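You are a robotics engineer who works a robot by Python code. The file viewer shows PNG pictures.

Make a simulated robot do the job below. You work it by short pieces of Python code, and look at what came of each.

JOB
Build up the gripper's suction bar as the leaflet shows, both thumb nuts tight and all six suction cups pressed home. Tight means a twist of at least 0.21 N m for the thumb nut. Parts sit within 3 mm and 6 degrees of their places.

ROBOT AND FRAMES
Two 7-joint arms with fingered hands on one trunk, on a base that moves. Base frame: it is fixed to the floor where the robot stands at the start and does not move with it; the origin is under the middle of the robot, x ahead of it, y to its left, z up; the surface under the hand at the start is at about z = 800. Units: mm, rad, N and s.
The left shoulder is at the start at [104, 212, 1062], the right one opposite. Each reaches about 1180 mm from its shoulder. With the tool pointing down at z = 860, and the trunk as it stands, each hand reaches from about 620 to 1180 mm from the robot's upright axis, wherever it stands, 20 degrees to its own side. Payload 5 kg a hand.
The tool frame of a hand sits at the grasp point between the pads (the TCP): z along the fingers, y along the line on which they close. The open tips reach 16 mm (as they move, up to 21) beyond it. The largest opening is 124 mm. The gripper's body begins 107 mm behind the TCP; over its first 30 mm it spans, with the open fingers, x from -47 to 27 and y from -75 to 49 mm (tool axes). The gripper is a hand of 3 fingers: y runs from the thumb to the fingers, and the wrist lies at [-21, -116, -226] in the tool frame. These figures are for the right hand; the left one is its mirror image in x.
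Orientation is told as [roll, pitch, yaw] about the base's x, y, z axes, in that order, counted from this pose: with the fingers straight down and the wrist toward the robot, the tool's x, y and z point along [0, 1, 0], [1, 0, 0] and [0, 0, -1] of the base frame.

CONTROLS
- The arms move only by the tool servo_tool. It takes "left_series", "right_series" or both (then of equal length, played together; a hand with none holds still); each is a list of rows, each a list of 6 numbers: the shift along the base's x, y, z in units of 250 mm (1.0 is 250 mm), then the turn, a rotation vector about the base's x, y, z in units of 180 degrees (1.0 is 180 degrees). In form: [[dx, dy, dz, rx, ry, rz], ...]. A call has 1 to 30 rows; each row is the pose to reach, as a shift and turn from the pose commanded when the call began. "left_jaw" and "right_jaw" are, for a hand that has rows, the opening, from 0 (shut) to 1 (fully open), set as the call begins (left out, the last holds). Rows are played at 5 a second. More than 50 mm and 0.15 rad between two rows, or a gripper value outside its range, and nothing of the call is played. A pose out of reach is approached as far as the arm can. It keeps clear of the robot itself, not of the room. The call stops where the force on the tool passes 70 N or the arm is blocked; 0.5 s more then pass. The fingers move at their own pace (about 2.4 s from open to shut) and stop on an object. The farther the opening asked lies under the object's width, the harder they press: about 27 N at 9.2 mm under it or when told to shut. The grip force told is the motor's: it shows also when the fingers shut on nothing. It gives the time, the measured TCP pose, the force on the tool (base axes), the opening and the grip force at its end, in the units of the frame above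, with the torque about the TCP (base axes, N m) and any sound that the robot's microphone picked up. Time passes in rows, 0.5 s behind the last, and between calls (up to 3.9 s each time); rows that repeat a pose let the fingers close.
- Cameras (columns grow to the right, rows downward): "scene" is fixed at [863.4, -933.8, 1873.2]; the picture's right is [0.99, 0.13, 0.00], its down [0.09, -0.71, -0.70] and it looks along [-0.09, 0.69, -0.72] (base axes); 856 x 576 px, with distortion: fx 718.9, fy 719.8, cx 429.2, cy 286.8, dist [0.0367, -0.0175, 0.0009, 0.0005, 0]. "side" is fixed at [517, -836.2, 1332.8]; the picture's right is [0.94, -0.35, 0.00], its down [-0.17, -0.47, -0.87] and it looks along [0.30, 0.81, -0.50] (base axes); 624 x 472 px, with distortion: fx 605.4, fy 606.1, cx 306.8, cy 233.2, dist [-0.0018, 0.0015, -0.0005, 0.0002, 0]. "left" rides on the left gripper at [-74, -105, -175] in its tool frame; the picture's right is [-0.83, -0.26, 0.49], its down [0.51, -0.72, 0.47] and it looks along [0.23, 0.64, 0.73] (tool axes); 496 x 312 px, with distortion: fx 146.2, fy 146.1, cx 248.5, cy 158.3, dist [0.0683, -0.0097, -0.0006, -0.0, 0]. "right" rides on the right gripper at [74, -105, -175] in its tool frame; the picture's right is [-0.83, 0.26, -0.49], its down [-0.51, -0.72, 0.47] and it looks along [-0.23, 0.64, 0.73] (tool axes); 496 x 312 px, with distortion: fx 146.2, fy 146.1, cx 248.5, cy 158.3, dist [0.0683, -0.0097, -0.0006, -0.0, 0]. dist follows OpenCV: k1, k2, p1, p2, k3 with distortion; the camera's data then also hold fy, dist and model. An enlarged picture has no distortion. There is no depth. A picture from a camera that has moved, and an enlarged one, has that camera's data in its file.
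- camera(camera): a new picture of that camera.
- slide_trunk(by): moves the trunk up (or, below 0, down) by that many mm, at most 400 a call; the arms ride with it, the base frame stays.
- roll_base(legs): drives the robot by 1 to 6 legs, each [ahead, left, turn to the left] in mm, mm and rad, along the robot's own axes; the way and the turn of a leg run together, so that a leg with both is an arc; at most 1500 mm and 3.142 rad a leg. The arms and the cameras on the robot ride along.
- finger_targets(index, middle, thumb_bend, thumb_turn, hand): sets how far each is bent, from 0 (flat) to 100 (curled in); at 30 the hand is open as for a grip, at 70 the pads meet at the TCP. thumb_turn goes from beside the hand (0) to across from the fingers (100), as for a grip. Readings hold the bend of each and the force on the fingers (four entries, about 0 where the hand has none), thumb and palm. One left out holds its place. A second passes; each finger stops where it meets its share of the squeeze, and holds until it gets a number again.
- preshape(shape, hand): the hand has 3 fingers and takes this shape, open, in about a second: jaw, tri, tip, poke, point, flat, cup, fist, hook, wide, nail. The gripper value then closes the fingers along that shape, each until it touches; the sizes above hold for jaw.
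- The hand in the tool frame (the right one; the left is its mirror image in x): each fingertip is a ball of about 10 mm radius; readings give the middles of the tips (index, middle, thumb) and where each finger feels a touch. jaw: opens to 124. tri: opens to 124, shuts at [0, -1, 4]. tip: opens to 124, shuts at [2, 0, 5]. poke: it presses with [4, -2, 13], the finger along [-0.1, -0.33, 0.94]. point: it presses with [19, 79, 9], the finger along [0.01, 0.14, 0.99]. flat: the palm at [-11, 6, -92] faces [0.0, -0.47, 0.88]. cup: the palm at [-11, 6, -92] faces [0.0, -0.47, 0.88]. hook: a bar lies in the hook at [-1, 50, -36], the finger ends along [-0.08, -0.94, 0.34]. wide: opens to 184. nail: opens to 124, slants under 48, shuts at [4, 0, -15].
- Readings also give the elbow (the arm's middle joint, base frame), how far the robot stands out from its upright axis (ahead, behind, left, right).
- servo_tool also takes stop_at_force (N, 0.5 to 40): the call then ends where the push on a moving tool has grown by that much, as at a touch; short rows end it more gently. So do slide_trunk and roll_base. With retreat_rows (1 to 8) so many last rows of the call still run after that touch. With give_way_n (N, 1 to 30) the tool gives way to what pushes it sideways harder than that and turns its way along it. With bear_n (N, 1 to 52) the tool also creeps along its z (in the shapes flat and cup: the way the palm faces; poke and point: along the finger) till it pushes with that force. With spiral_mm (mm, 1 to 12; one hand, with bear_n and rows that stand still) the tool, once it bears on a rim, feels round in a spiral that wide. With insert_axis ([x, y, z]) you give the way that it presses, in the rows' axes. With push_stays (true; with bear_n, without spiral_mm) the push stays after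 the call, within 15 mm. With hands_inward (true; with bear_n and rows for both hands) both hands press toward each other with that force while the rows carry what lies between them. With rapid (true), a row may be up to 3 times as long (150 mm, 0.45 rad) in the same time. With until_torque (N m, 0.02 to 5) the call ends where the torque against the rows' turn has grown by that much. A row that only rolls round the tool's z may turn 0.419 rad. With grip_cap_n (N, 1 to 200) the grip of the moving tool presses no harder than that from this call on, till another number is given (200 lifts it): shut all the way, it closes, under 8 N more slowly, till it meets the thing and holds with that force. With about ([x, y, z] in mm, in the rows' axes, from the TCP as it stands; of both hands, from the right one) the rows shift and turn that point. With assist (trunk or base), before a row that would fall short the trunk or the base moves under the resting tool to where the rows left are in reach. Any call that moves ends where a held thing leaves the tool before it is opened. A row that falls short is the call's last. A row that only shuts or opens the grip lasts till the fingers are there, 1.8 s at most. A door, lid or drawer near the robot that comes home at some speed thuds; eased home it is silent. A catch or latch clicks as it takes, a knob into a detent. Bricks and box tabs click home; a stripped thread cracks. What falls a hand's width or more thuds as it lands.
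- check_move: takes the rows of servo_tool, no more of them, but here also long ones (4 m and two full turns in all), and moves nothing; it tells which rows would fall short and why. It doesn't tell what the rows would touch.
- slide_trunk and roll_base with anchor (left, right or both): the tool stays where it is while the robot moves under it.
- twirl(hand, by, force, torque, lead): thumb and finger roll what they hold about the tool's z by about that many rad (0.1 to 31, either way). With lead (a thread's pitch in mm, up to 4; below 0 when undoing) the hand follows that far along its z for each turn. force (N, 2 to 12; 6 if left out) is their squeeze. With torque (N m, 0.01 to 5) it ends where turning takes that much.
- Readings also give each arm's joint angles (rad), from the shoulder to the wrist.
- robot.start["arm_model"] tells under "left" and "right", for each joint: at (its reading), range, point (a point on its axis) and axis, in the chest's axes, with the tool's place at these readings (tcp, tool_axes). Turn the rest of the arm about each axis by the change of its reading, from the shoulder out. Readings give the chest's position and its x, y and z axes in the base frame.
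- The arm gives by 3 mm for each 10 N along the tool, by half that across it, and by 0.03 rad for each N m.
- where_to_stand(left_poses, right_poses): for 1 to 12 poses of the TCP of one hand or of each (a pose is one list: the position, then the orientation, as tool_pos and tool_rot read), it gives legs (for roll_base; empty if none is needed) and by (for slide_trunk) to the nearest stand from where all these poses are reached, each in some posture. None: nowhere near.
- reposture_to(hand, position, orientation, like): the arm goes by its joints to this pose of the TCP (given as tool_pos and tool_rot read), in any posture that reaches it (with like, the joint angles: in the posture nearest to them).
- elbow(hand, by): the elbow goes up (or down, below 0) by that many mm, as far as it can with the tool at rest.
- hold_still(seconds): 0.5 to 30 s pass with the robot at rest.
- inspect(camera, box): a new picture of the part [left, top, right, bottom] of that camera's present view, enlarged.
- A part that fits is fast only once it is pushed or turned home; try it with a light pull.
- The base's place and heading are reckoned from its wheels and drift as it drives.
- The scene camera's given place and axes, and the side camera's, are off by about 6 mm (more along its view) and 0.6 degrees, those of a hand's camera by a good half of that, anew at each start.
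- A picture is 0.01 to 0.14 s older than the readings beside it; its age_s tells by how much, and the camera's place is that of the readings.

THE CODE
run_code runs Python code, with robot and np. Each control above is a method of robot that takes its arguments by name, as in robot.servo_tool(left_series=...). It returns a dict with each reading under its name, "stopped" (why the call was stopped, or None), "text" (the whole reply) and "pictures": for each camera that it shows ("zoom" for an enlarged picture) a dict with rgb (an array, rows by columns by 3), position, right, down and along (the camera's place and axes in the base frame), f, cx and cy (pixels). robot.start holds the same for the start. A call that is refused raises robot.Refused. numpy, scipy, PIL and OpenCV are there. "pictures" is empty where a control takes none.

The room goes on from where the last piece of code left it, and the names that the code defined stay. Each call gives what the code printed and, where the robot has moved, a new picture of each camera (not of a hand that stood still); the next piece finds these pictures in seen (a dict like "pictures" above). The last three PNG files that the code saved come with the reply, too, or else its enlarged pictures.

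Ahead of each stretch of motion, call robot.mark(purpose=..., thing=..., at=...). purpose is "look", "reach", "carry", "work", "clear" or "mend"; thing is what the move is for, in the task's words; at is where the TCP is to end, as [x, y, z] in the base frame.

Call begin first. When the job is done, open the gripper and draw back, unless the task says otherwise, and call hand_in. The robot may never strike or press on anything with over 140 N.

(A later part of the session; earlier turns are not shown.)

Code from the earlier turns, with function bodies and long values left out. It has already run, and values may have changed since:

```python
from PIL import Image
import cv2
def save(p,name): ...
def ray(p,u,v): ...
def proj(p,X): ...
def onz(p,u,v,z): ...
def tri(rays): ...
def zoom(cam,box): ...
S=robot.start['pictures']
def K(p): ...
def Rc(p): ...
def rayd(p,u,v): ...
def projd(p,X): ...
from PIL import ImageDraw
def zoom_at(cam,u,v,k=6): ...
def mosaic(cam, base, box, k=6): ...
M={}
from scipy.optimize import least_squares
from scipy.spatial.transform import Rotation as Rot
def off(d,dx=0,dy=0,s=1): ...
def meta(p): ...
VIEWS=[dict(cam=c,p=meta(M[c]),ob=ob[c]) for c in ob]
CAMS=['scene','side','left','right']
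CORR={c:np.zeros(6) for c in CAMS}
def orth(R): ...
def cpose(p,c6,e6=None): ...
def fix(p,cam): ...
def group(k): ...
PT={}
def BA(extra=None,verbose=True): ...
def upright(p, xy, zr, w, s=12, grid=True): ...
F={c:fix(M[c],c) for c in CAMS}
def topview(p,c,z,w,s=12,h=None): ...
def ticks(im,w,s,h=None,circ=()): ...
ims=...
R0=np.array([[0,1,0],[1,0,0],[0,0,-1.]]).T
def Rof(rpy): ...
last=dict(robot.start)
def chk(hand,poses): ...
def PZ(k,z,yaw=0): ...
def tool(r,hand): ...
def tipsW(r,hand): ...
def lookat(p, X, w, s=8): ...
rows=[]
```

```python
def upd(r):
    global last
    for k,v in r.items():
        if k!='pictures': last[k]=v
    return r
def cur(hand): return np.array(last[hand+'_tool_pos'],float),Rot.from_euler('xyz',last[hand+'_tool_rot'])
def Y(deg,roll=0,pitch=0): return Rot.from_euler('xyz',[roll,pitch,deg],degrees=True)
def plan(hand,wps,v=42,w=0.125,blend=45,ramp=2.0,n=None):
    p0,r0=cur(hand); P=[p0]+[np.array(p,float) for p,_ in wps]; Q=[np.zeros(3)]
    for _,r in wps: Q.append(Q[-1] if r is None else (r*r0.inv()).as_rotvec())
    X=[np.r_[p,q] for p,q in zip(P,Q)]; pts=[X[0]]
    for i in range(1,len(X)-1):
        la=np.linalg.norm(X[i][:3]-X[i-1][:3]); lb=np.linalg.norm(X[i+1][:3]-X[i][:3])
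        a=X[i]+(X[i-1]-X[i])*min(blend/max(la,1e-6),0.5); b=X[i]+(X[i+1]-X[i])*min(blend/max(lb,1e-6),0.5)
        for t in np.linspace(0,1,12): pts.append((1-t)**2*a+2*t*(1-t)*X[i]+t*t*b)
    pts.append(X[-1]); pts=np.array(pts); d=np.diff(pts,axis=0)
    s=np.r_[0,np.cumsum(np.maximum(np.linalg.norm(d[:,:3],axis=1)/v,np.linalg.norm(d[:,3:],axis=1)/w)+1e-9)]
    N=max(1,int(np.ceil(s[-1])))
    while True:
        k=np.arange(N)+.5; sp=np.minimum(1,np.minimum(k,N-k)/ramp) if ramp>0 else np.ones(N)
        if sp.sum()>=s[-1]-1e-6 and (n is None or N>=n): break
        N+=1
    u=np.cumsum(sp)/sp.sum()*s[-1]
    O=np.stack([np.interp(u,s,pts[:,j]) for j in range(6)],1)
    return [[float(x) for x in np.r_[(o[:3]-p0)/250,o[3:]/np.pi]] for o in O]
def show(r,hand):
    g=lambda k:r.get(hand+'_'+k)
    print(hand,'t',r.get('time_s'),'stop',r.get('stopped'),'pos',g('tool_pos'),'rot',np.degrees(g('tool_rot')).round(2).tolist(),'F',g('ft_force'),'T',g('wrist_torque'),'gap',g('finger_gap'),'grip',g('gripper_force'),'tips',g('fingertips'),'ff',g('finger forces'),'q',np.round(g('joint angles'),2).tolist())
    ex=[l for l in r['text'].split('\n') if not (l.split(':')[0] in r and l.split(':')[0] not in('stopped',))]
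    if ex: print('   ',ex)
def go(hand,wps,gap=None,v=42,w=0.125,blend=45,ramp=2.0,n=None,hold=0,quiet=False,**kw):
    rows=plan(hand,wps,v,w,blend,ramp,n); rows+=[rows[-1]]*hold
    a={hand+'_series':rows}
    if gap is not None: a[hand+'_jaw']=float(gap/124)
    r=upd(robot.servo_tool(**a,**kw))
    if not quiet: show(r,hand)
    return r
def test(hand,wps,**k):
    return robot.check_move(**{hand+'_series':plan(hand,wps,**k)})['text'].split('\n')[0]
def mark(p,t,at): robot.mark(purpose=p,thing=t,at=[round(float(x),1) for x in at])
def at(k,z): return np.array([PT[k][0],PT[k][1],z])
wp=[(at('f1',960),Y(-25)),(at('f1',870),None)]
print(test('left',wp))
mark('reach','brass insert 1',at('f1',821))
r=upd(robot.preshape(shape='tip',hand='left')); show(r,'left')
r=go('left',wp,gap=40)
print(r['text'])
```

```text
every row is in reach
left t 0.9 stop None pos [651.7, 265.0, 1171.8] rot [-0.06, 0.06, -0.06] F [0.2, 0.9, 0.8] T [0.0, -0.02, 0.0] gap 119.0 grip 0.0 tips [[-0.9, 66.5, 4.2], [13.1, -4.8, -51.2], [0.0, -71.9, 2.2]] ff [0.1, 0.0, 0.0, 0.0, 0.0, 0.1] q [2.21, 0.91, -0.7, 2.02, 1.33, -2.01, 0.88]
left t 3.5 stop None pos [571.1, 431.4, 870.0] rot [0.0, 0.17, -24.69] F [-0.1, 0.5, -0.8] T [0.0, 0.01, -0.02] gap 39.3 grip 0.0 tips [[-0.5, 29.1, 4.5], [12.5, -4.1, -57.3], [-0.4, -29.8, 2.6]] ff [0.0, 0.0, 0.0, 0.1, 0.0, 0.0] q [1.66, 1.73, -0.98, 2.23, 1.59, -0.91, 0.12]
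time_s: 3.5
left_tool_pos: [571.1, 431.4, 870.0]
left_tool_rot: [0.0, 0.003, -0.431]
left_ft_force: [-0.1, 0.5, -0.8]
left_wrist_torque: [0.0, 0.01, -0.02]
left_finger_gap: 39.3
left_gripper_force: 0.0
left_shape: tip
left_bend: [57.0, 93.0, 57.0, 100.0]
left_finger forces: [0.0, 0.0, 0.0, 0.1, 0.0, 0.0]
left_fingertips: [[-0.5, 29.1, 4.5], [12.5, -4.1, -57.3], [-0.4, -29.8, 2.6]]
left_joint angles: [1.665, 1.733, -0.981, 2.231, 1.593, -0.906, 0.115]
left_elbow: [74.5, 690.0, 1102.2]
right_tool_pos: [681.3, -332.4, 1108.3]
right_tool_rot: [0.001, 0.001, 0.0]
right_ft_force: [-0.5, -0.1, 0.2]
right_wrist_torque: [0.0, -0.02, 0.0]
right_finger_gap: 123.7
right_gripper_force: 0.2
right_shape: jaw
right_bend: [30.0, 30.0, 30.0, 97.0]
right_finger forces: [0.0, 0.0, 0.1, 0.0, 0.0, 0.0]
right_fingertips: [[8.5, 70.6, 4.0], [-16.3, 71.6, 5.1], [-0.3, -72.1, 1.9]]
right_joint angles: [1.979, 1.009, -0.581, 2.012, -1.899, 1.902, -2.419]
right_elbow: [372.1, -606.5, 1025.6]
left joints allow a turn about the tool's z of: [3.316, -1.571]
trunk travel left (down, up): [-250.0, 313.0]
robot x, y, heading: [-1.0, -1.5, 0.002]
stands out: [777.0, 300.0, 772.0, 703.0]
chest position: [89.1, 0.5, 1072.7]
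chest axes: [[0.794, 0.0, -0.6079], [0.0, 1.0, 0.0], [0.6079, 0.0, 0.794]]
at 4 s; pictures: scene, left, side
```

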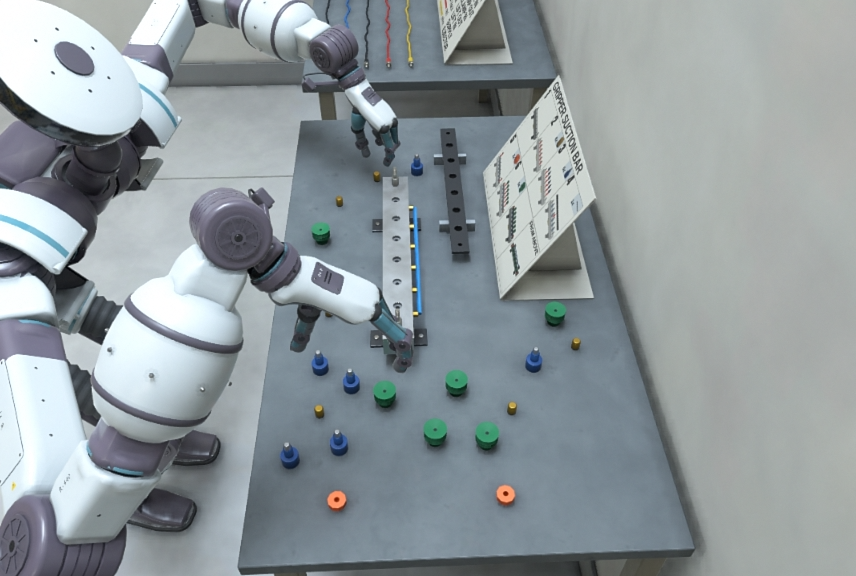

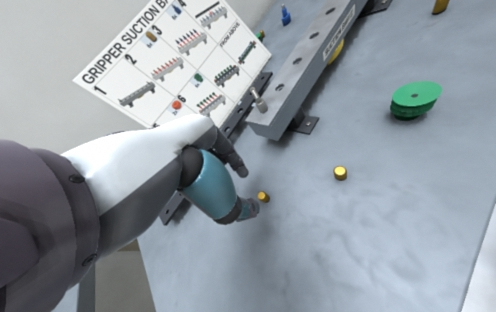

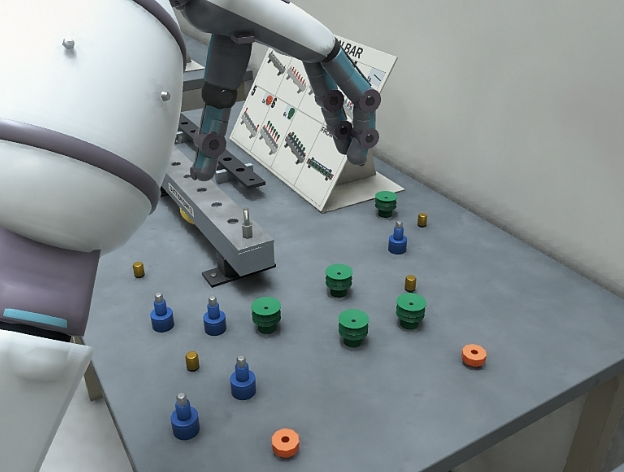

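```python
from scipy.ndimage import map_coordinates, gaussian_filter
from scipy.optimize import minimize
RAD=dict(h=8.5,g=3.0,f=5.9,s=3.0,n=4.4,b=3.7,o=4.0)
def radius(k):
    if k[0]=='t': return 5 if k in('t0','t7') else 9
    return RAD[k[0]]
def circfit(p,c,z,r,search=4,s=8,arc=None):
    w=r+search+3; im=topview(p,c,z,w,s).astype(float)
    g=gaussian_filter(im,(1.2,1.2,0)); gy,gx=np.gradient(g,axis=(0,1))
    th=np.linspace(0,2*np.pi,72,endpoint=False) if arc is None else np.radians(np.linspace(arc[0],arc[1],60))
    cs,sn=np.cos(th),np.sin(th)
    def score(d):
        x=(w+d[0]+r*cs)*s; y=(w+d[1]+r*sn)*s
        G=np.stack([map_coordinates(gx[...,k],[y,x],order=1)*cs+map_coordinates(gy[...,k],[y,x],order=1)*sn for k in range(3)],1)
        return -np.mean(np.sqrt(np.linalg.norm(G,axis=1)+1e-6))
    gr=np.arange(-search,search+.01,.4); b=min(((score((a,b)),a,b) for a in gr for b in gr))
    o=minimize(score,b[1:],method='Nelder-Mead',options=dict(xatol=.01,fatol=1e-4,initial_simplex=np.array([b[1:],(b[1]+.3,b[2]),(b[1],b[2]+.3)])))
    d=o.x; I=Image.fromarray(im.astype(np.uint8)); D=ImageDraw.Draw(I)
    for t in np.linspace(0,2*np.pi,24,endpoint=False):
        x=(w+d[0]+r*np.cos(t))*s; y=(w+d[1]+r*np.sin(t))*s; D.ellipse([x-1,y-1,x+1,y+1],fill='red')
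    D.line([(w*s-4,w*s),(w*s+4,w*s)],fill='cyan'); D.line([(w*s,w*s-4),(w*s,w*s+4)],fill='cyan')
    return np.array([c[0]-d[1],c[1]-d[0],z]),-o.fun,I
def montage(ims,labels=None,sz=200,cols=6,name='a.png'):
    n=len(ims); cols=min(cols,n); O=Image.new('RGB',(sz*cols,sz*((n+cols-1)//cols)))
    for i,I in enumerate(ims):
        I=(I if isinstance(I,Image.Image) else Image.fromarray(I)).resize((sz,sz),Image.LANCZOS)
        if labels: ImageDraw.Draw(I).text((3,3),labels[i],fill='yellow')
        O.paste(I,(sz*(i%cols),sz*(i//cols)))
    O.save(name)
def inside(z,X,m=30):
    q=proj(z,X); h,w=z['rgb'].shape[:2]; return m<q[0]<w-m and m<q[1]<h-m
BASE={}
def newbase(cam): BASE[cam]=robot.camera(camera=cam)['pictures'][cam]; return BASE[cam]
def zoomX(cam,X,k=6):
    q=projd(fix(BASE[cam],cam),X); return fix(zoom_at(cam,q[0],q[1],k),cam)
def zoomraw(cam,X,k=6):
    q=projd(fix(BASE[cam],cam),X); return zoom_at(cam,q[0],q[1],k)
def observe(cam,keys,search=4,name='a.png'):
    b=newbase(cam); ref=dict(meta(b)); ref.pop('dist');ref.pop('fy'); ref.update(f=b['f']*6,cx=0,cy=0)
    zs=[];ims=[];lab=[];o={}
    for k in keys:
        z=next((z for z in zs if inside(z,PT[k],55)),None)
        if z is None: z=zoomX(cam,PT[k]); zs.append(z)
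        X,sc,I=circfit(z,PT[k],PT[k][2],radius(k),search)
        o[k]=tuple(proj(fix(ref,cam),X)); ims.append(I); lab.append('%s %s'%(k,(X-PT[k])[:2].round(1)))
    montage(ims,lab,name=name); print(lab)
    return dict(cam=cam,p=ref,ob=o)
V=observe('left',['f1','f2','g6','sL','h6','h5','h4','h3','oL','t0','g5'])
z=zoomX('left',tipsW(last,'left')[[0,2]].mean(0)); save(z,'b.png')
```

```text
['f1 [ 1.1 -1.7]', 'f2 [ 0.2 -2.9]', 'g6 [ 0.5 -4.7]', 'sL [-5.2  1.2]', 'h6 [ 2.7 -4.6]', 'h5 [ 3.  -5.6]', 'h4 [ 3.  -6.1]', 'h3 [ 3.5 -4. ]', 'oL [ 1.6 -4.3]', 't0 [ 3.7 -4.6]', 'g5 [1.5 5. ]']
at 4 s; pictures: a.png, b.png
```

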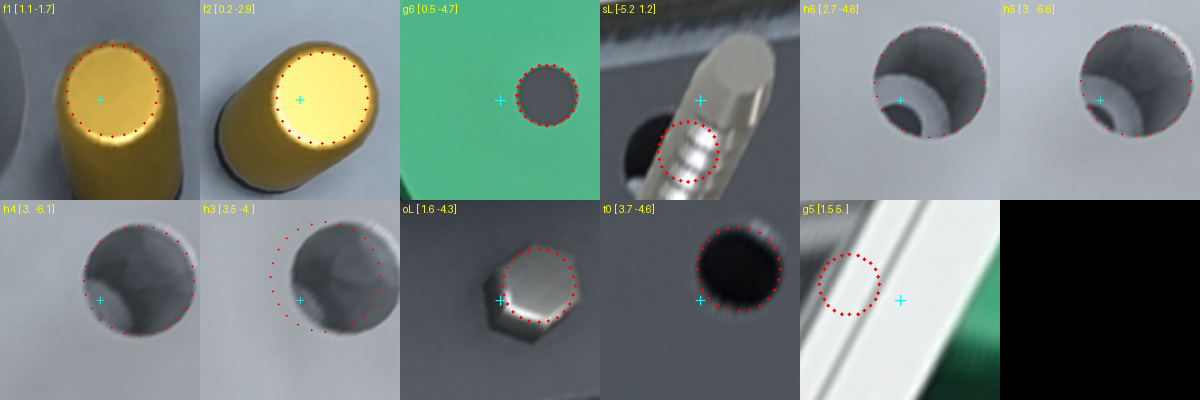

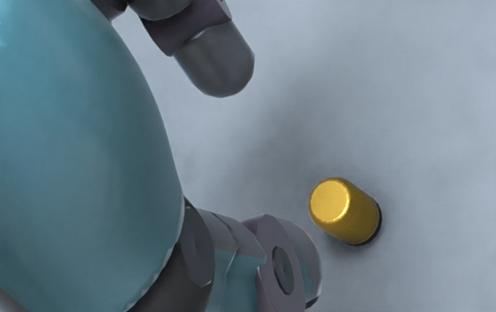

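```python
def keep(V,ks): V['ob']={k:V['ob'][k] for k in ks}; VIEWS.append(V)
keep(V,['f1','f2','g6','h6','h5','h4','oL','t0'])
old={k:v.copy() for k,v in PT.items()}
BA()
for k in ['f1','f2','h6','h1','f5','n1']: print(k,PT[k].round(1),(PT[k]-old[k]).round(1))
V=observe('left',['f1','f2','g6','sL','h6','h5','h4','h3','h2','h1','oL','t0'],search=2)
```

```text
scene [-1.1 -4.1 -4.5  8.2 -4.7 -0.7] [2.3 2.  2.8 0.8 1.2 1.3]
side [ -1.   -2.1   5.7   5.2  -4.5 -10.3] [2.1 2.  2.4 0.6 1.5 0.9]
left [ 3.2  1.2 -6.6  0.2  5.3  1.4] [1.5 1.4 2.  1.3 1.5 1.4]
right [-3.8 -4.   3.7 -3.3 -0.6  2. ] [1.7 1.6 1.9 1.6 1.6 1.6]
scene rms 0.28 []
side rms 0.55 [('f3', [-0.6, 2.7])]
right rms 0.68 [('uRn', [-2.6, 2.3])]
left rms 0.52 [('uRn', [0.2, -3.0])]
left rms 0.25 []
z {'b': np.float64(853.6), 'bar': np.float64(885.4), 'f': np.float64(822.5), 'g': np.float64(834.9), 'lf': np.float64(802.8), 'n': np.float64(817.7), 'o': np.float64(809.3), 's': np.float64(931.3), 'strip': np.float64(833.4)} sd z 2.17 sd xy [1.26 1.27]
f1 [569.6 429.1 822.5] [-2.2 -1.7  3.1]
f2 [499.6 327.2 822.5] [-1.7 -1.4  3.1]
h6 [643.8 261.5 885.4] [-2.3 -1.   2.8]
h1 [695.3 -43.8 885.4] [-2.   1.1  2.8]
f5 [1035.3  -33.2  822.5] [-4.2  1.8  3.1]
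n1 [ 651.7 -406.2  817.7] [-0.9  3.4  3.2]
['f1 [-0.4  0. ]', 'f2 [-0.2 -0. ]', 'g6 [-0.  -0.2]', 'sL [ 0.2 -0.4]', 'h6 [ 0.1 -0.2]', 'h5 [ 0.1 -0.4]', 'h4 [-0.  -0.2]', 'h3 [ 0.2 -0.4]', 'h2 [2. 2.]', 'h1 [2. 2.]', 'oL [ 0.1 -0.3]', 't0 [ 0.1 -0.2]']
at 4 s; pictures: a.png
```

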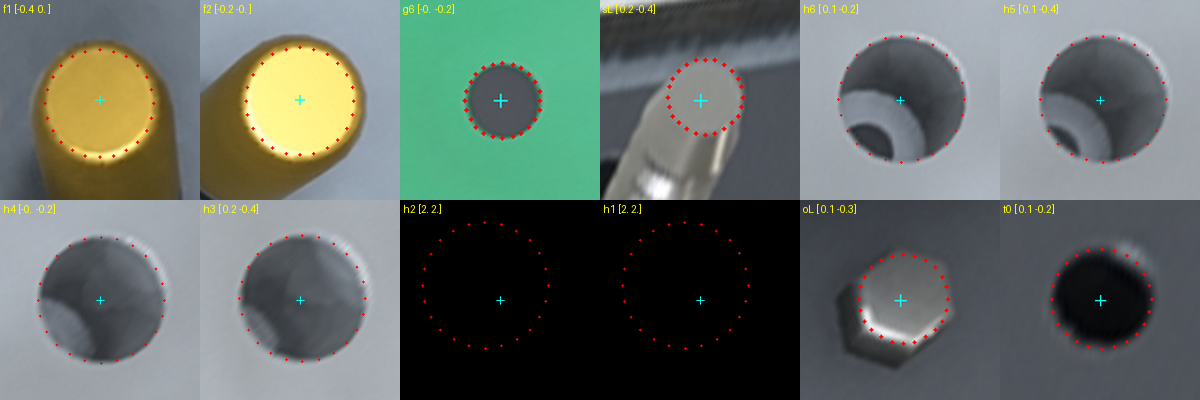

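```python
T=tipsW(last,'left'); newbase('scene')
zs=zoomX('scene',T[[0,2]].mean(0)); zl=zoomX('left',T[[0,2]].mean(0)); 
F={c:fix(M[c],c) for c in CAMS}
ims=[ticks(lookat(z,t,16,8)['rgb'],16,8,circ=[r]) for z in (zs,zl) for t,r in((T[0],9),(T[2],11))]
T0=tipsW(robot.start,'right')
ims+=[ticks(lookat(F[c],t,16,8)['rgb'],16,8,circ=[r]) for c in ('side','right') for t,r in((T0[0],9),(T0[1],9),(T0[2],11))]
T0=tipsW(robot.start,'left')
ims+=[ticks(lookat(F[c],t,16,8)['rgb'],16,8,circ=[r]) for c in ('left',) for t,r in((T0[0],9),(T0[1],9))]
montage(ims,sz=256,cols=4); save(zs,'b.png')
```

```text
at 4 s; pictures: a.png, b.png
```

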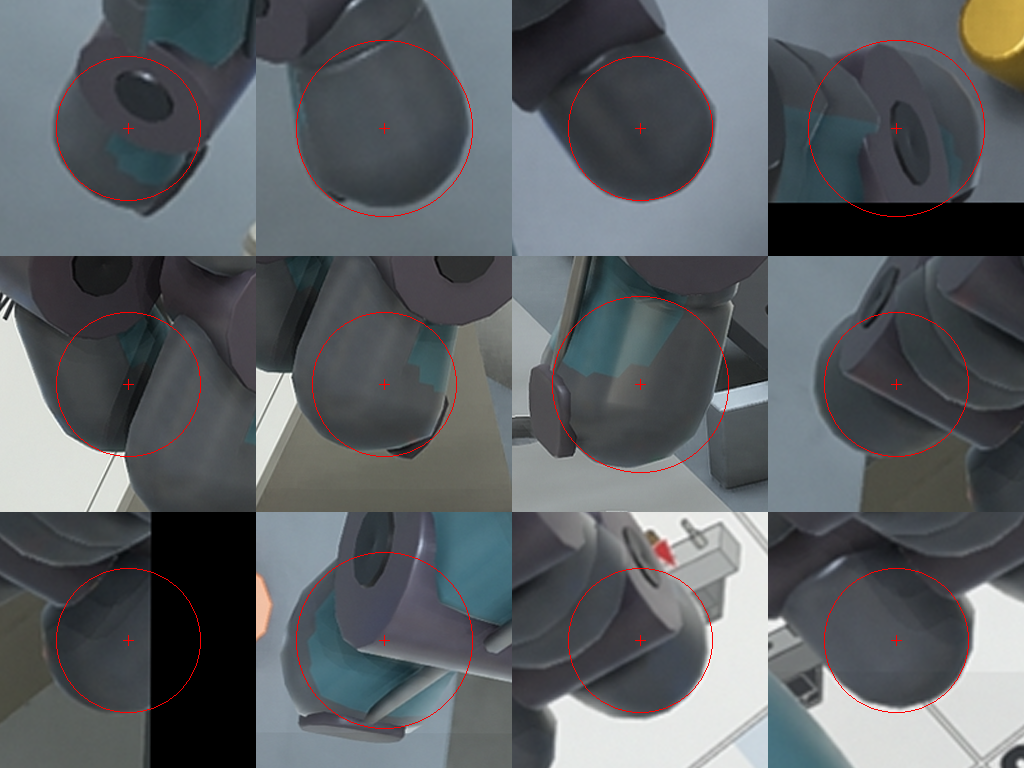

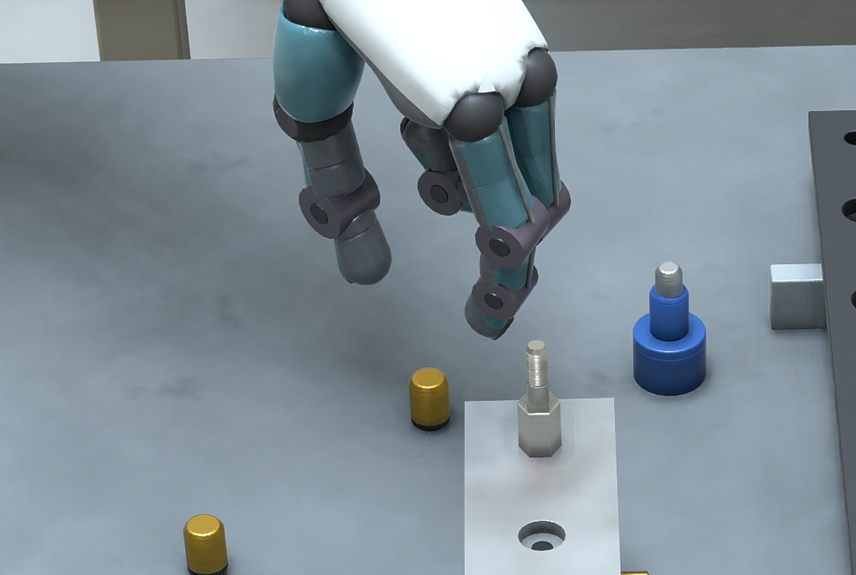

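```python
keep(V,['f1','f2','g6','sL','h6','h5','h4','h3','oL','t0']); VIEWS.pop(-2)
def extra(P): return np.array([(P['f1'][2]-822.1)/1.0])
BA(extra,verbose=False); print(PT['f1'],PT['h6'],CORR['left'].round(1))
TZ=PT['f1'][2]-22.1; BZ=PT['h6'][2]; print(TZ,BZ)
def tcp_for(X,rot,offs): return np.array(X,float)-rot.as_matrix()@R0@np.array(offs,float)
tgt=tcp_for(at('f1',TZ+19.7),Y(-25),[-0.6,0.6,0])
r=go('left',[(tgt,Y(-25))],gap=27,v=25,stop_at_force=None) if False else go('left',[(tgt,Y(-25))],gap=27,v=22)
print(tgt)
newbase('left'); z=zoomX('left',PT['f1']); save(z,'b.png')
X,sc,I=circfit(z,PT['f1'],PT['f1'][2],5.9,2); print(X-PT['f1'])
p,R=tool(last,'left'); print('insert in tool',R.T@(X-p))
```

```text
[569.19702637 429.11321488 822.15020461] [643.51780819 261.51716834 885.13881002] [ 3.3  1.4 -6.6  0.4  5.2  1.4]
800.050204606594 885.1388100180081
left t 4.9 stop None pos [569.6, 429.2, 821.2] rot [-0.06, 0.0, -25.21] F [0.0, 0.8, 0.7] T [-0.02, 0.03, 0.01] gap 26.6 grip 0.1 tips [[-1.8, 22.4, 5.1], [12.5, -4.1, -57.3], [-1.2, -23.3, 3.4]] ff [0.1, 0.0, 0.0, 0.1, 0.0, 0.0] q [1.6, 1.73, -1.04, 2.24, 1.51, -0.8, 0.13]
[568.90681266 429.91057051 819.75020461]
[-0.33979034  0.85876083  0.        ]
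insert in tool [ 0.38112343 -1.00083186 -0.95058621]
at 5 s; pictures: scene, left, side, b.png
```

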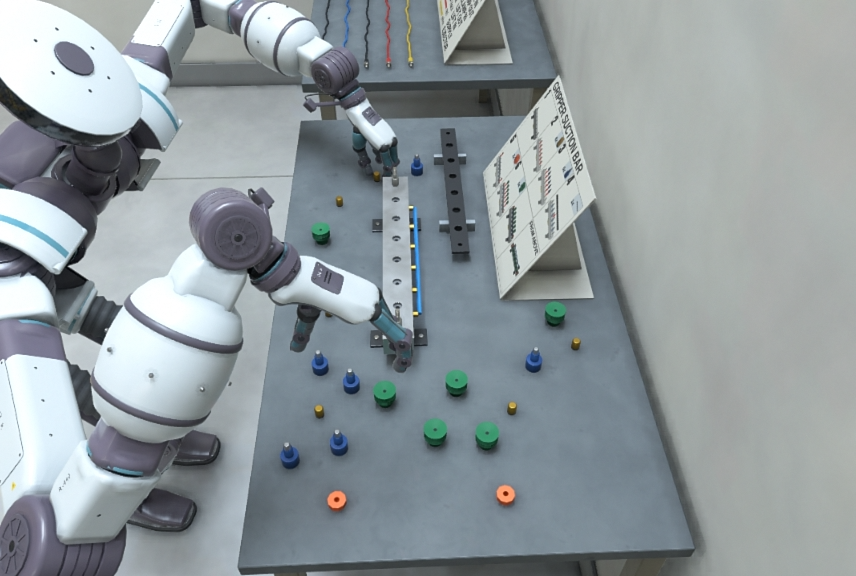

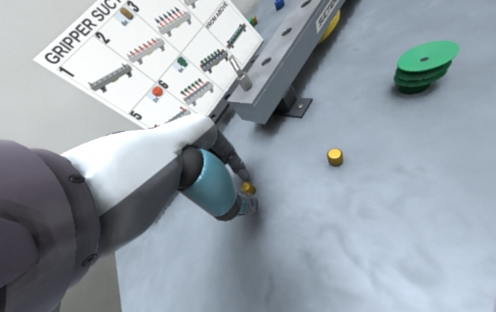

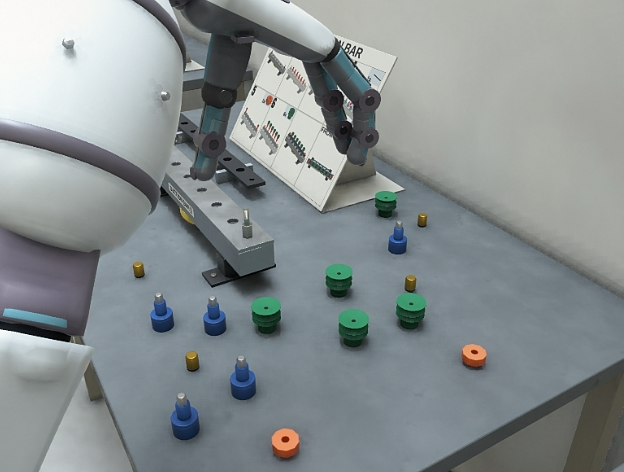

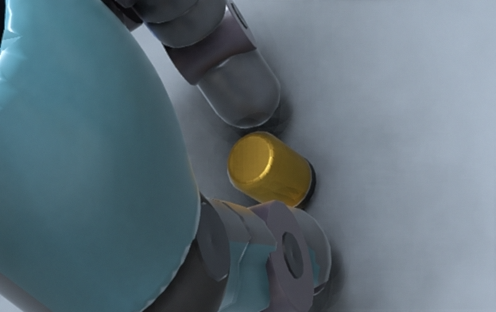

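```python
r=robot.camera(camera='left'); print([k for k in r if k!='pictures']); print(r['text'][:600]); print(meta(r['pictures']['left']))
p,R=tool(last,'left'); print(R.T@(r['pictures']['left']['position']-p))
p,R=tool(robot.start,'left'); print(R.T@(S['left']['position']-p), (Rc(S['left'])@R).round(4))
p,R=tool(robot.start,'right'); print(R.T@(S['right']['position']-p), (Rc(S['right'])@R).round(4))
```

```text
['stopped', 'text', 'taken']
taken
{'position': array([443. , 407.8, 994.6]), 'right': array([-0.5903, -0.6395, -0.4926]), 'down': array([-0.4381,  0.7664, -0.4698]), 'along': array([ 0.678 , -0.0616, -0.7325]), 'f': 146.2, 'cx': 248.5, 'cy': 158.3, 'fy': 146.1, 'dist': array([ 0.0683, -0.0097, -0.0006, -0.    ,  0.    ]), 'model': 'radial', 'age_s': 0.045}
[ -73.4589852  -105.42645601 -173.32662769]
[ -73.68102029 -106.30149382 -174.82019237] [[-0.83   -0.2611  0.4929]
 [ 0.5074 -0.7207  0.4724]
 [ 0.232   0.6422  0.7306]]
[  73.37535678 -106.67544672 -175.32012458] [[-0.8303  0.2609 -0.4924]
 [-0.5066 -0.7216  0.4718]
 [-0.2321  0.6412  0.7314]]
at 5 s; pictures: none, as the robot has not moved
```

```python
r=upd(robot.hold_still(seconds=0.5)); show(r,'left'); print(tgt)
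b=newbase('left'); p,R=tool(last,'left'); print(b['position'],R.T@(b['position']-p),(Rc(b)@R).round(4))
print('insert in tool',R.T@(X-p), R.T@(PT['f1']-p))
```

```text
left t 5.4 stop None pos [569.5, 429.2, 821.5] rot [-0.06, 0.0, -25.21] F [-0.2, -0.1, 0.9] T [0.02, -0.04, -0.02] gap 27.0 grip 0.1 tips [[-1.8, 22.4, 5.1], [12.5, -4.1, -57.3], [-1.2, -23.3, 3.4]] ff [0.0, 0.0, 0.0, 0.1, 0.1, 0.1] q [1.6, 1.73, -1.04, 2.24, 1.51, -0.8, 0.13]
[568.90681266 429.91057051 819.75020461]
[442.9 407.8 994.8] [ -73.4588852  -105.42645601 -173.22662774] [[-0.8293 -0.2617  0.4937]
 [ 0.5074 -0.7227  0.4693]
 [ 0.234   0.6398  0.7321]]
insert in tool [ 0.42401736 -0.9103567  -0.65062895] [-0.2082175  -0.23715069 -0.64999671]
at 5 s; pictures: scene, side
```

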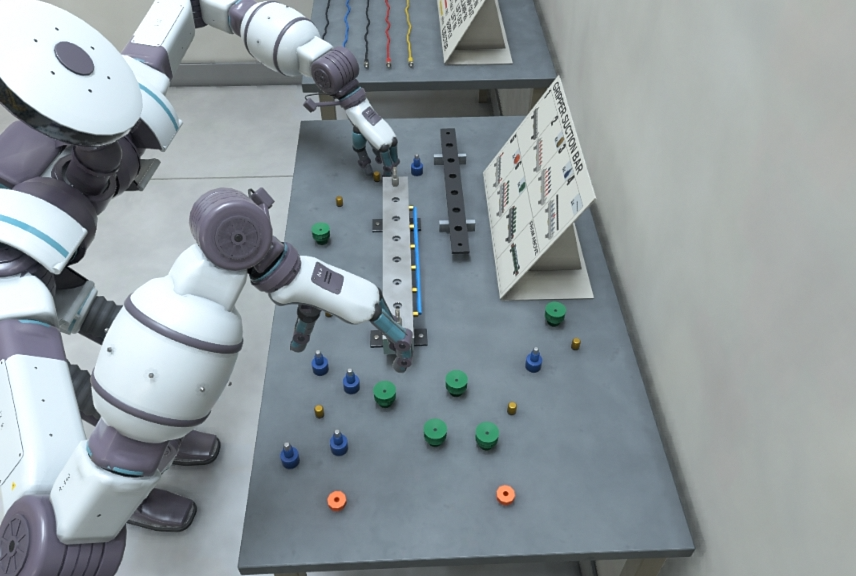

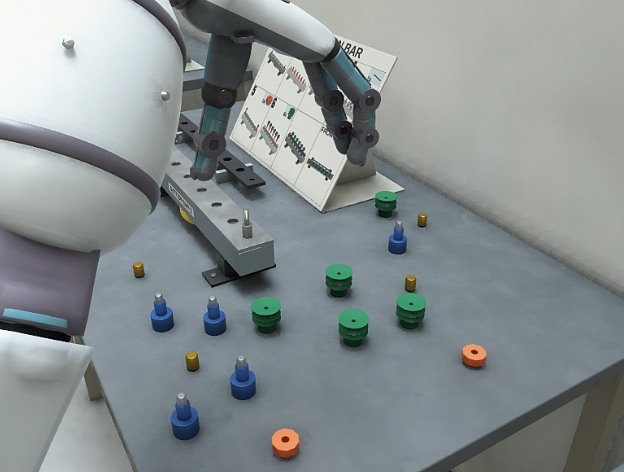

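```python
def resect(V,sp=0.6,sr=2.0,sig=1.0):
    p=V['p']; ks=list(V['ob']); P=np.array([PT[k] for k in ks]); uv=np.array([V['ob'][k] for k in ks])
    def res(e):
        o,R=cpose(p,CORR[V['cam']],e); c=(P-o)@R.T
        return np.r_[((c[:,:2]/c[:,2:]*p['f']+[p['cx'],p['cy']]-uv)/sig).ravel(),e[:3]/sp,e[3:]/sr]
    s=least_squares(res,np.zeros(6),loss='soft_l1',f_scale=1.5); return s.x,s.fun[:-6].reshape(-1,2)*sig
V=observe('left',['f1','f2','g6','sL','h6','h5','h4','oL','cLn'][:-1],search=2.5)
e,rr=resect(V); print(e.round(2),rr.round(1).tolist())
print(VIEWS[-1]['p']['position'], resect(VIEWS[-1])[0].round(2))
```

```text
['f1 [-0.5  1. ]', 'f2 [-0.6  1. ]', 'g6 [-0.2  1.4]', 'sL [-2.3  1.7]', 'h6 [-1.5  1.6]', 'h5 [-1.5  1.9]', 'h4 [-1.5  2.5]', 'oL [-0.6  1.1]']
[ 0.21 -0.51  0.37 -1.27 -0.33  0.16] [[1.2, -0.5], [-0.6, -0.4], [0.7, 0.3], [-0.4, -0.5], [-0.3, -0.1], [-0.4, 0.4], [0.1, 0.1], [-0.1, 0.5]]
[ 445.3  408.7 1044.9] [ 0.14  0.05 -0.16 -0.05 -0.13 -0.23]
at 5 s; pictures: a.png
```

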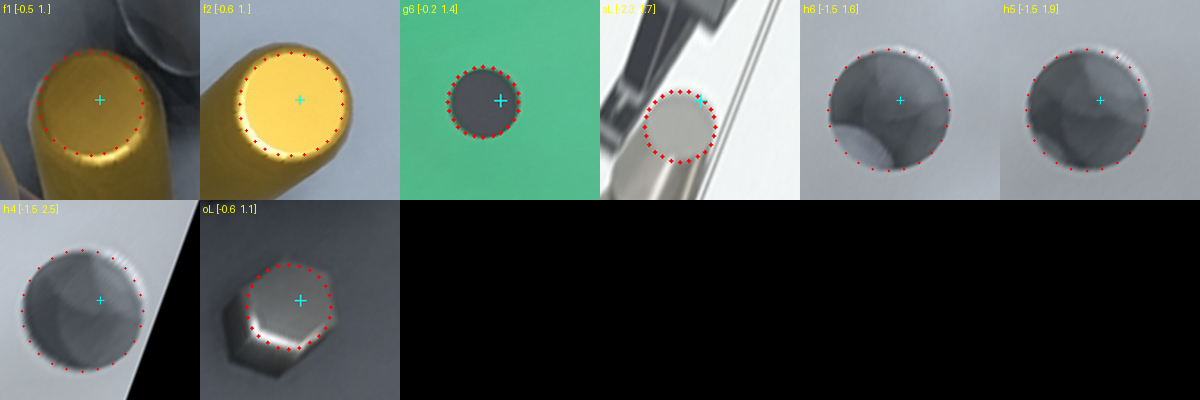

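```python
import inspect as _i
VIEWS.append(V)
def BA(extra=extra,verbose=True):
    names=sorted({k for v in VIEWS for k in v['ob']}); gs=sorted({group(k) for k in names})
    x0=[np.concatenate([CORR[c] for c in CAMS])]
    hv=[i for i,v in enumerate(VIEWS) if v['cam'] in('left','right')]
    x0.append(np.concatenate([VIEWS[i].get('e',np.zeros(6)) for i in hv]))
    x0.append([np.mean([PT0[k][2] for k in names if group(k)==g]) for g in gs]); x0.append(np.concatenate([PT0[k][:2] for k in names]))
    x0=np.concatenate(x0); n1=24+6*len(hv); n2=n1+len(gs)
    gi=np.array([gs.index(group(k)) for k in names])
    idx=[np.array([names.index(k) for k in v['ob']]) for v in VIEWS]; uv=[np.array(list(v['ob'].values()),float) for v in VIEWS]
    sig=np.concatenate([[4,4,7,7,7,7]]*2+[[2.5,2.5,4,4,4,4]]*2+[[.5,.5,.5,1.3,1.3,1.3]]*len(hv))
    def unpack(x): return np.c_[x[n2:].reshape(-1,2),x[n1:n2][gi]]
    def res(x,split=False):
        P=unpack(x); out=[]
        for i,v in enumerate(VIEWS):
            ci=CAMS.index(v['cam']); e=x[24+6*hv.index(i):30+6*hv.index(i)] if i in hv else None
            o,R=cpose(v['p'],x[6*ci:6*ci+6],e); c=(P[idx[i]]-o)@R.T; p=v['p']
            out.append(((c[:,:2]/c[:,2:]*p['f']+[p['cx'],p['cy']]-uv[i])/v.get('sig',0.8)).ravel())
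        if split: return out
        out.append(x[:n1]/sig)
        if extra: out.append(extra(dict(zip(names,P))))
        return np.concatenate(out)
    s=least_squares(res,x0,loss='soft_l1',f_scale=2.0)
    for i,c in enumerate(CAMS): CORR[c]=s.x[6*i:6*i+6]
    for j,i in enumerate(hv): VIEWS[i]['e']=s.x[24+6*j:30+6*j]
    PT0.update(dict(zip(names,unpack(s.x)))); PT.update({k:v for k,v in PT0.items() if k not in MOVED})
    sd=np.sqrt(np.diag(np.linalg.inv(s.jac.T@s.jac)))
    if verbose:
        for c in CAMS: print(c,CORR[c].round(1),sd[6*CAMS.index(c):6*CAMS.index(c)+6].round(1))
        print([(v['cam'][0],np.sqrt((r**2).mean()).round(2).item(),v.get('e',np.zeros(6))[:3].round(1).tolist()) for v,r in zip(VIEWS,res(s.x,True))])
        print('z',{g:round(float(z),1) for g,z in zip(gs,s.x[n1:n2])},'h3',PT['h3'].round(1),'sd xy',sd[n2+2*names.index('h3'):n2+2*names.index('h3')+2].round(2))
PT0={k:v.copy() for k,v in PT.items()}; MOVED=set()
BA()
MT={'left':np.array([-73.7,-105.5,-174.6]),'right':np.array([73.7,-105.5,-174.6])}
MR={'left':orth(np.array([[-.8297,-.2613,.4932],[.5074,-.7214,.4712],[.2328,.6413,.7312]]))}; MR['right']=MR['left']*np.array([[1,-1,-1],[-1,1,1],[-1,1,1]])
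def toolfromcam(p,hand,e=None):
    # tool pose from the camera's nominal pose plus the per-view correction e
    o,Rw=cpose(p,CORR[hand],e); Rn=Rot.from_rotvec(-CORR[hand][3:]*1e-3).as_matrix()@Rw; on=o-Rn.T@CORR[hand][:3]
    R=Rn.T@MR[hand]; return on-R@MT[hand],R
p,R=toolfromcam(V['p'],'left',V['e']); print(p.round(2),'insert in tool',(R.T@(PT['f1']-p)).round(2))
T=p+np.array(last['left_fingertips'])@R.T
def fixe(z,cam,e):
    o,Rw=cpose(z,CORR[cam],e); q=dict(z); q.update(position=o,right=Rw[0],down=Rw[1],along=Rw[2]); return q
z=fixe(zoomraw('left',PT['f1']),'left',V['e'])
montage([ticks(lookat(z,t,16,8)['rgb'],16,8,circ=[r]) for t,r in((T[0],9),(T[2],11))],sz=256)
```

```text
scene [-1.1 -3.4 -6.6  8.1 -4.7 -0.7] [2.3 1.6 3.1 0.8 1.3 1.4]
side [ -0.6  -1.5   4.1   5.2  -4.5 -10.3] [2.1 1.2 2.5 0.6 1.5 1. ]
left [ 3.2  1.1 -6.9 -0.1  5.1  1.1] [1.4 1.3 1.5 1.3 1.6 1.5]
right [-2.9 -3.5  3.6 -3.1 -0.5  1.9] [1.7 1.5 1.5 1.7 1.7 1.8]
[('s', 0.36, [0.0, 0.0, 0.0]), ('s', 0.71, [0.0, 0.0, 0.0]), ('r', 0.85, [0.1, 0.1, -0.0]), ('l', 0.65, [-0.3, -0.2, 0.3]), ('l', 0.26, [0.1, 0.3, -0.4]), ('l', 0.35, [0.1, -0.3, 0.1])]
z {'b': 853.3, 'bar': 885.1, 'f': 822.0, 'g': 834.5, 'lf': 802.3, 'n': 817.2, 'o': 808.9, 's': 931.1, 'strip': 833.1} h3 [674.6  78.2 885.1] sd xy [1.41 1.42]
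[569.65 429.4  820.14] insert in tool [-0.09 -0.23 -1.88]
at 5 s; pictures: a.png
```

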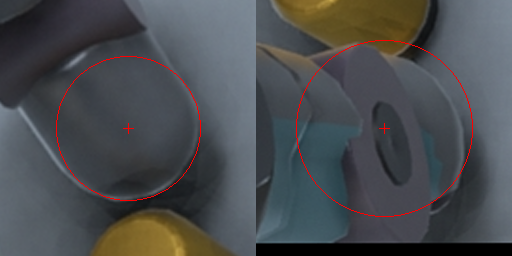

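```python
def shift(hand,d,n=1,hold=0,rv=(0,0,0),gap=None,quiet=False,**kw):
    rows=[[float(x) for x in np.r_[np.array(d)*(i+1)/n/250,np.array(rv)*(i+1)/n/np.pi]] for i in range(n)]; rows+=[rows[-1]]*hold
    a={hand+'_series':rows}
    if gap is not None: a[hand+'_jaw']=float(gap/124)
    r=upd(robot.servo_tool(**a,**kw))
    if not quiet: show(r,hand)
    return r
d=R@np.array([1.3,-0.75,0]); d[2]=-0.3
r=shift('left',d,hold=3,gap=0,grip_cap_n=7)
newbase('left'); save(zoomX('left',PT['f1']),'b.png')
print([ (k,v) for k,v in r.items() if 'touch' in k], list(r['pictures']))
```

```text
left t 6.7 stop None pos [569.2, 430.3, 819.9] rot [-0.06, 0.0, -25.21] F [0.3, -0.5, -0.2] T [0.01, 0.0, -0.01] gap 12.9 grip 7.2 tips [[-3.4, 13.8, 5.0], [13.5, -4.9, -60.5], [-0.8, -18.7, 3.6]] ff [5.1, 0.0, 0.1, 0.0, 5.3, 0.0] q [1.6, 1.73, -1.04, 2.24, 1.51, -0.8, 0.12]
[('left_touch', [[-2.4, 6.6, 5.0], None, [-0.7, -8.9, 3.0]])] []
at 7 s; pictures: scene, left, side, b.png
```

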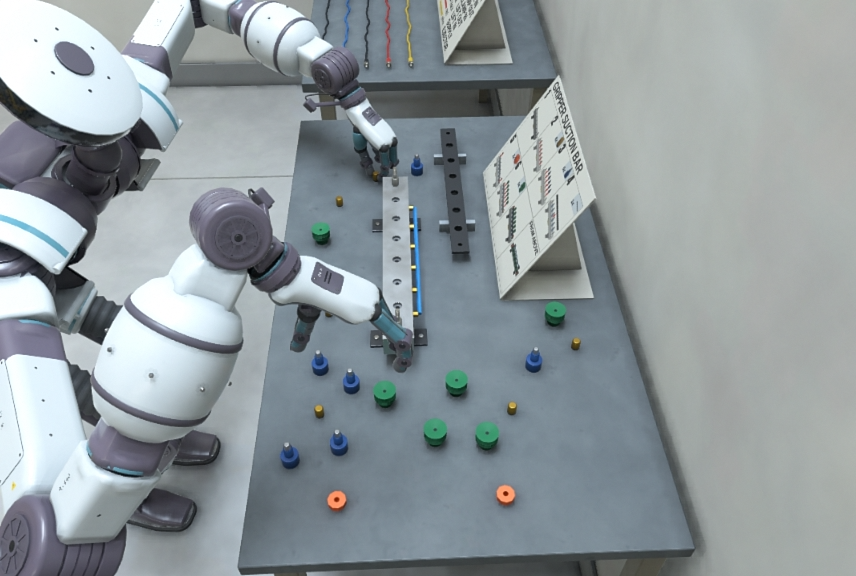

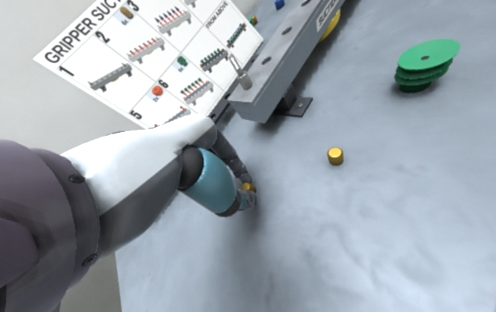

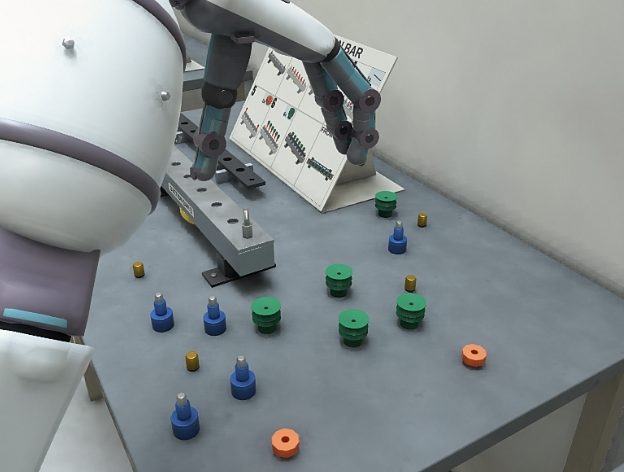

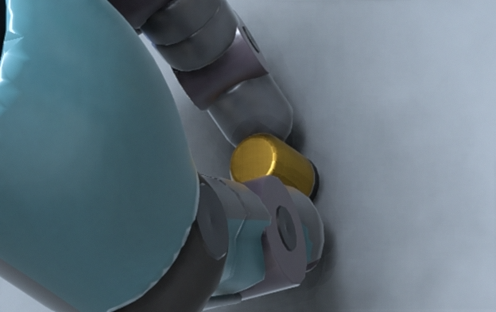

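```python
MOVED.add('f1')
def held(hand):
    t=[x for x in last[hand+'_touch'] if x is not None]; return np.mean(t,0)
h=held('left'); print(h)
rot=Y(-5); tgt=tcp_for(at('h6',BZ+19.8+9),rot,[h[0],h[1],0])
p,_=cur('left')
wp=[([p[0],p[1],975],None),([tgt[0],tgt[1],975],rot),(tgt,rot)]
print(test('left',wp)); mark('carry','brass insert 1',tgt-[0,0,14.5])
r=go('left',wp,gap=0,grip_cap_n=11,v=36); print(tgt, r['left_touch'])
V=observe('left',['h5','h4','h3','h2','g6','f6','t0'],search=2.5)
newbase('scene')
zs=zoomX('scene',at('h6',900)); zl=zoomraw('left',at('h6',900))
Image.fromarray(np.hstack([lookat(zs,at('h6',900),32,8)['rgb'],lookat(fix(zl,'left'),at('h6',900),32,8)['rgb']])).save('b.png')
```

```text
[-1.55 -1.15  4.  ]
every row is in reach
left t 9.8 stop None pos [644.4, 261.9, 913.1] rot [0.0, -0.17, -4.87] F [0.1, 0.4, -1.0] T [0.02, 0.03, 0.01] gap 8.0 grip 10.9 tips [[-3.2, 14.0, 5.4], [12.6, -2.5, -70.5], [0.1, -17.4, 3.9]] ff [10.7, 0.1, 0.1, 0.0, 10.7, 0.0] q [1.78, 1.19, -0.87, 2.31, 1.12, -1.51, 0.92]
[644.97291679 262.86906876 913.93881002] [[-1.5, 6.9, 5.2], None, [-1.4, -9.2, 4.1]]
['h5 [1.8 0.5]', 'h4 [1.6 0.6]', 'h3 [1.8 0.4]', 'h2 [1.9 0.6]', 'g6 [1.5 0.3]', 'f6 [2.5 2.5]', 't0 [1.7 0.7]']
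at 10 s; pictures: scene, left, side, a.png, b.png
```

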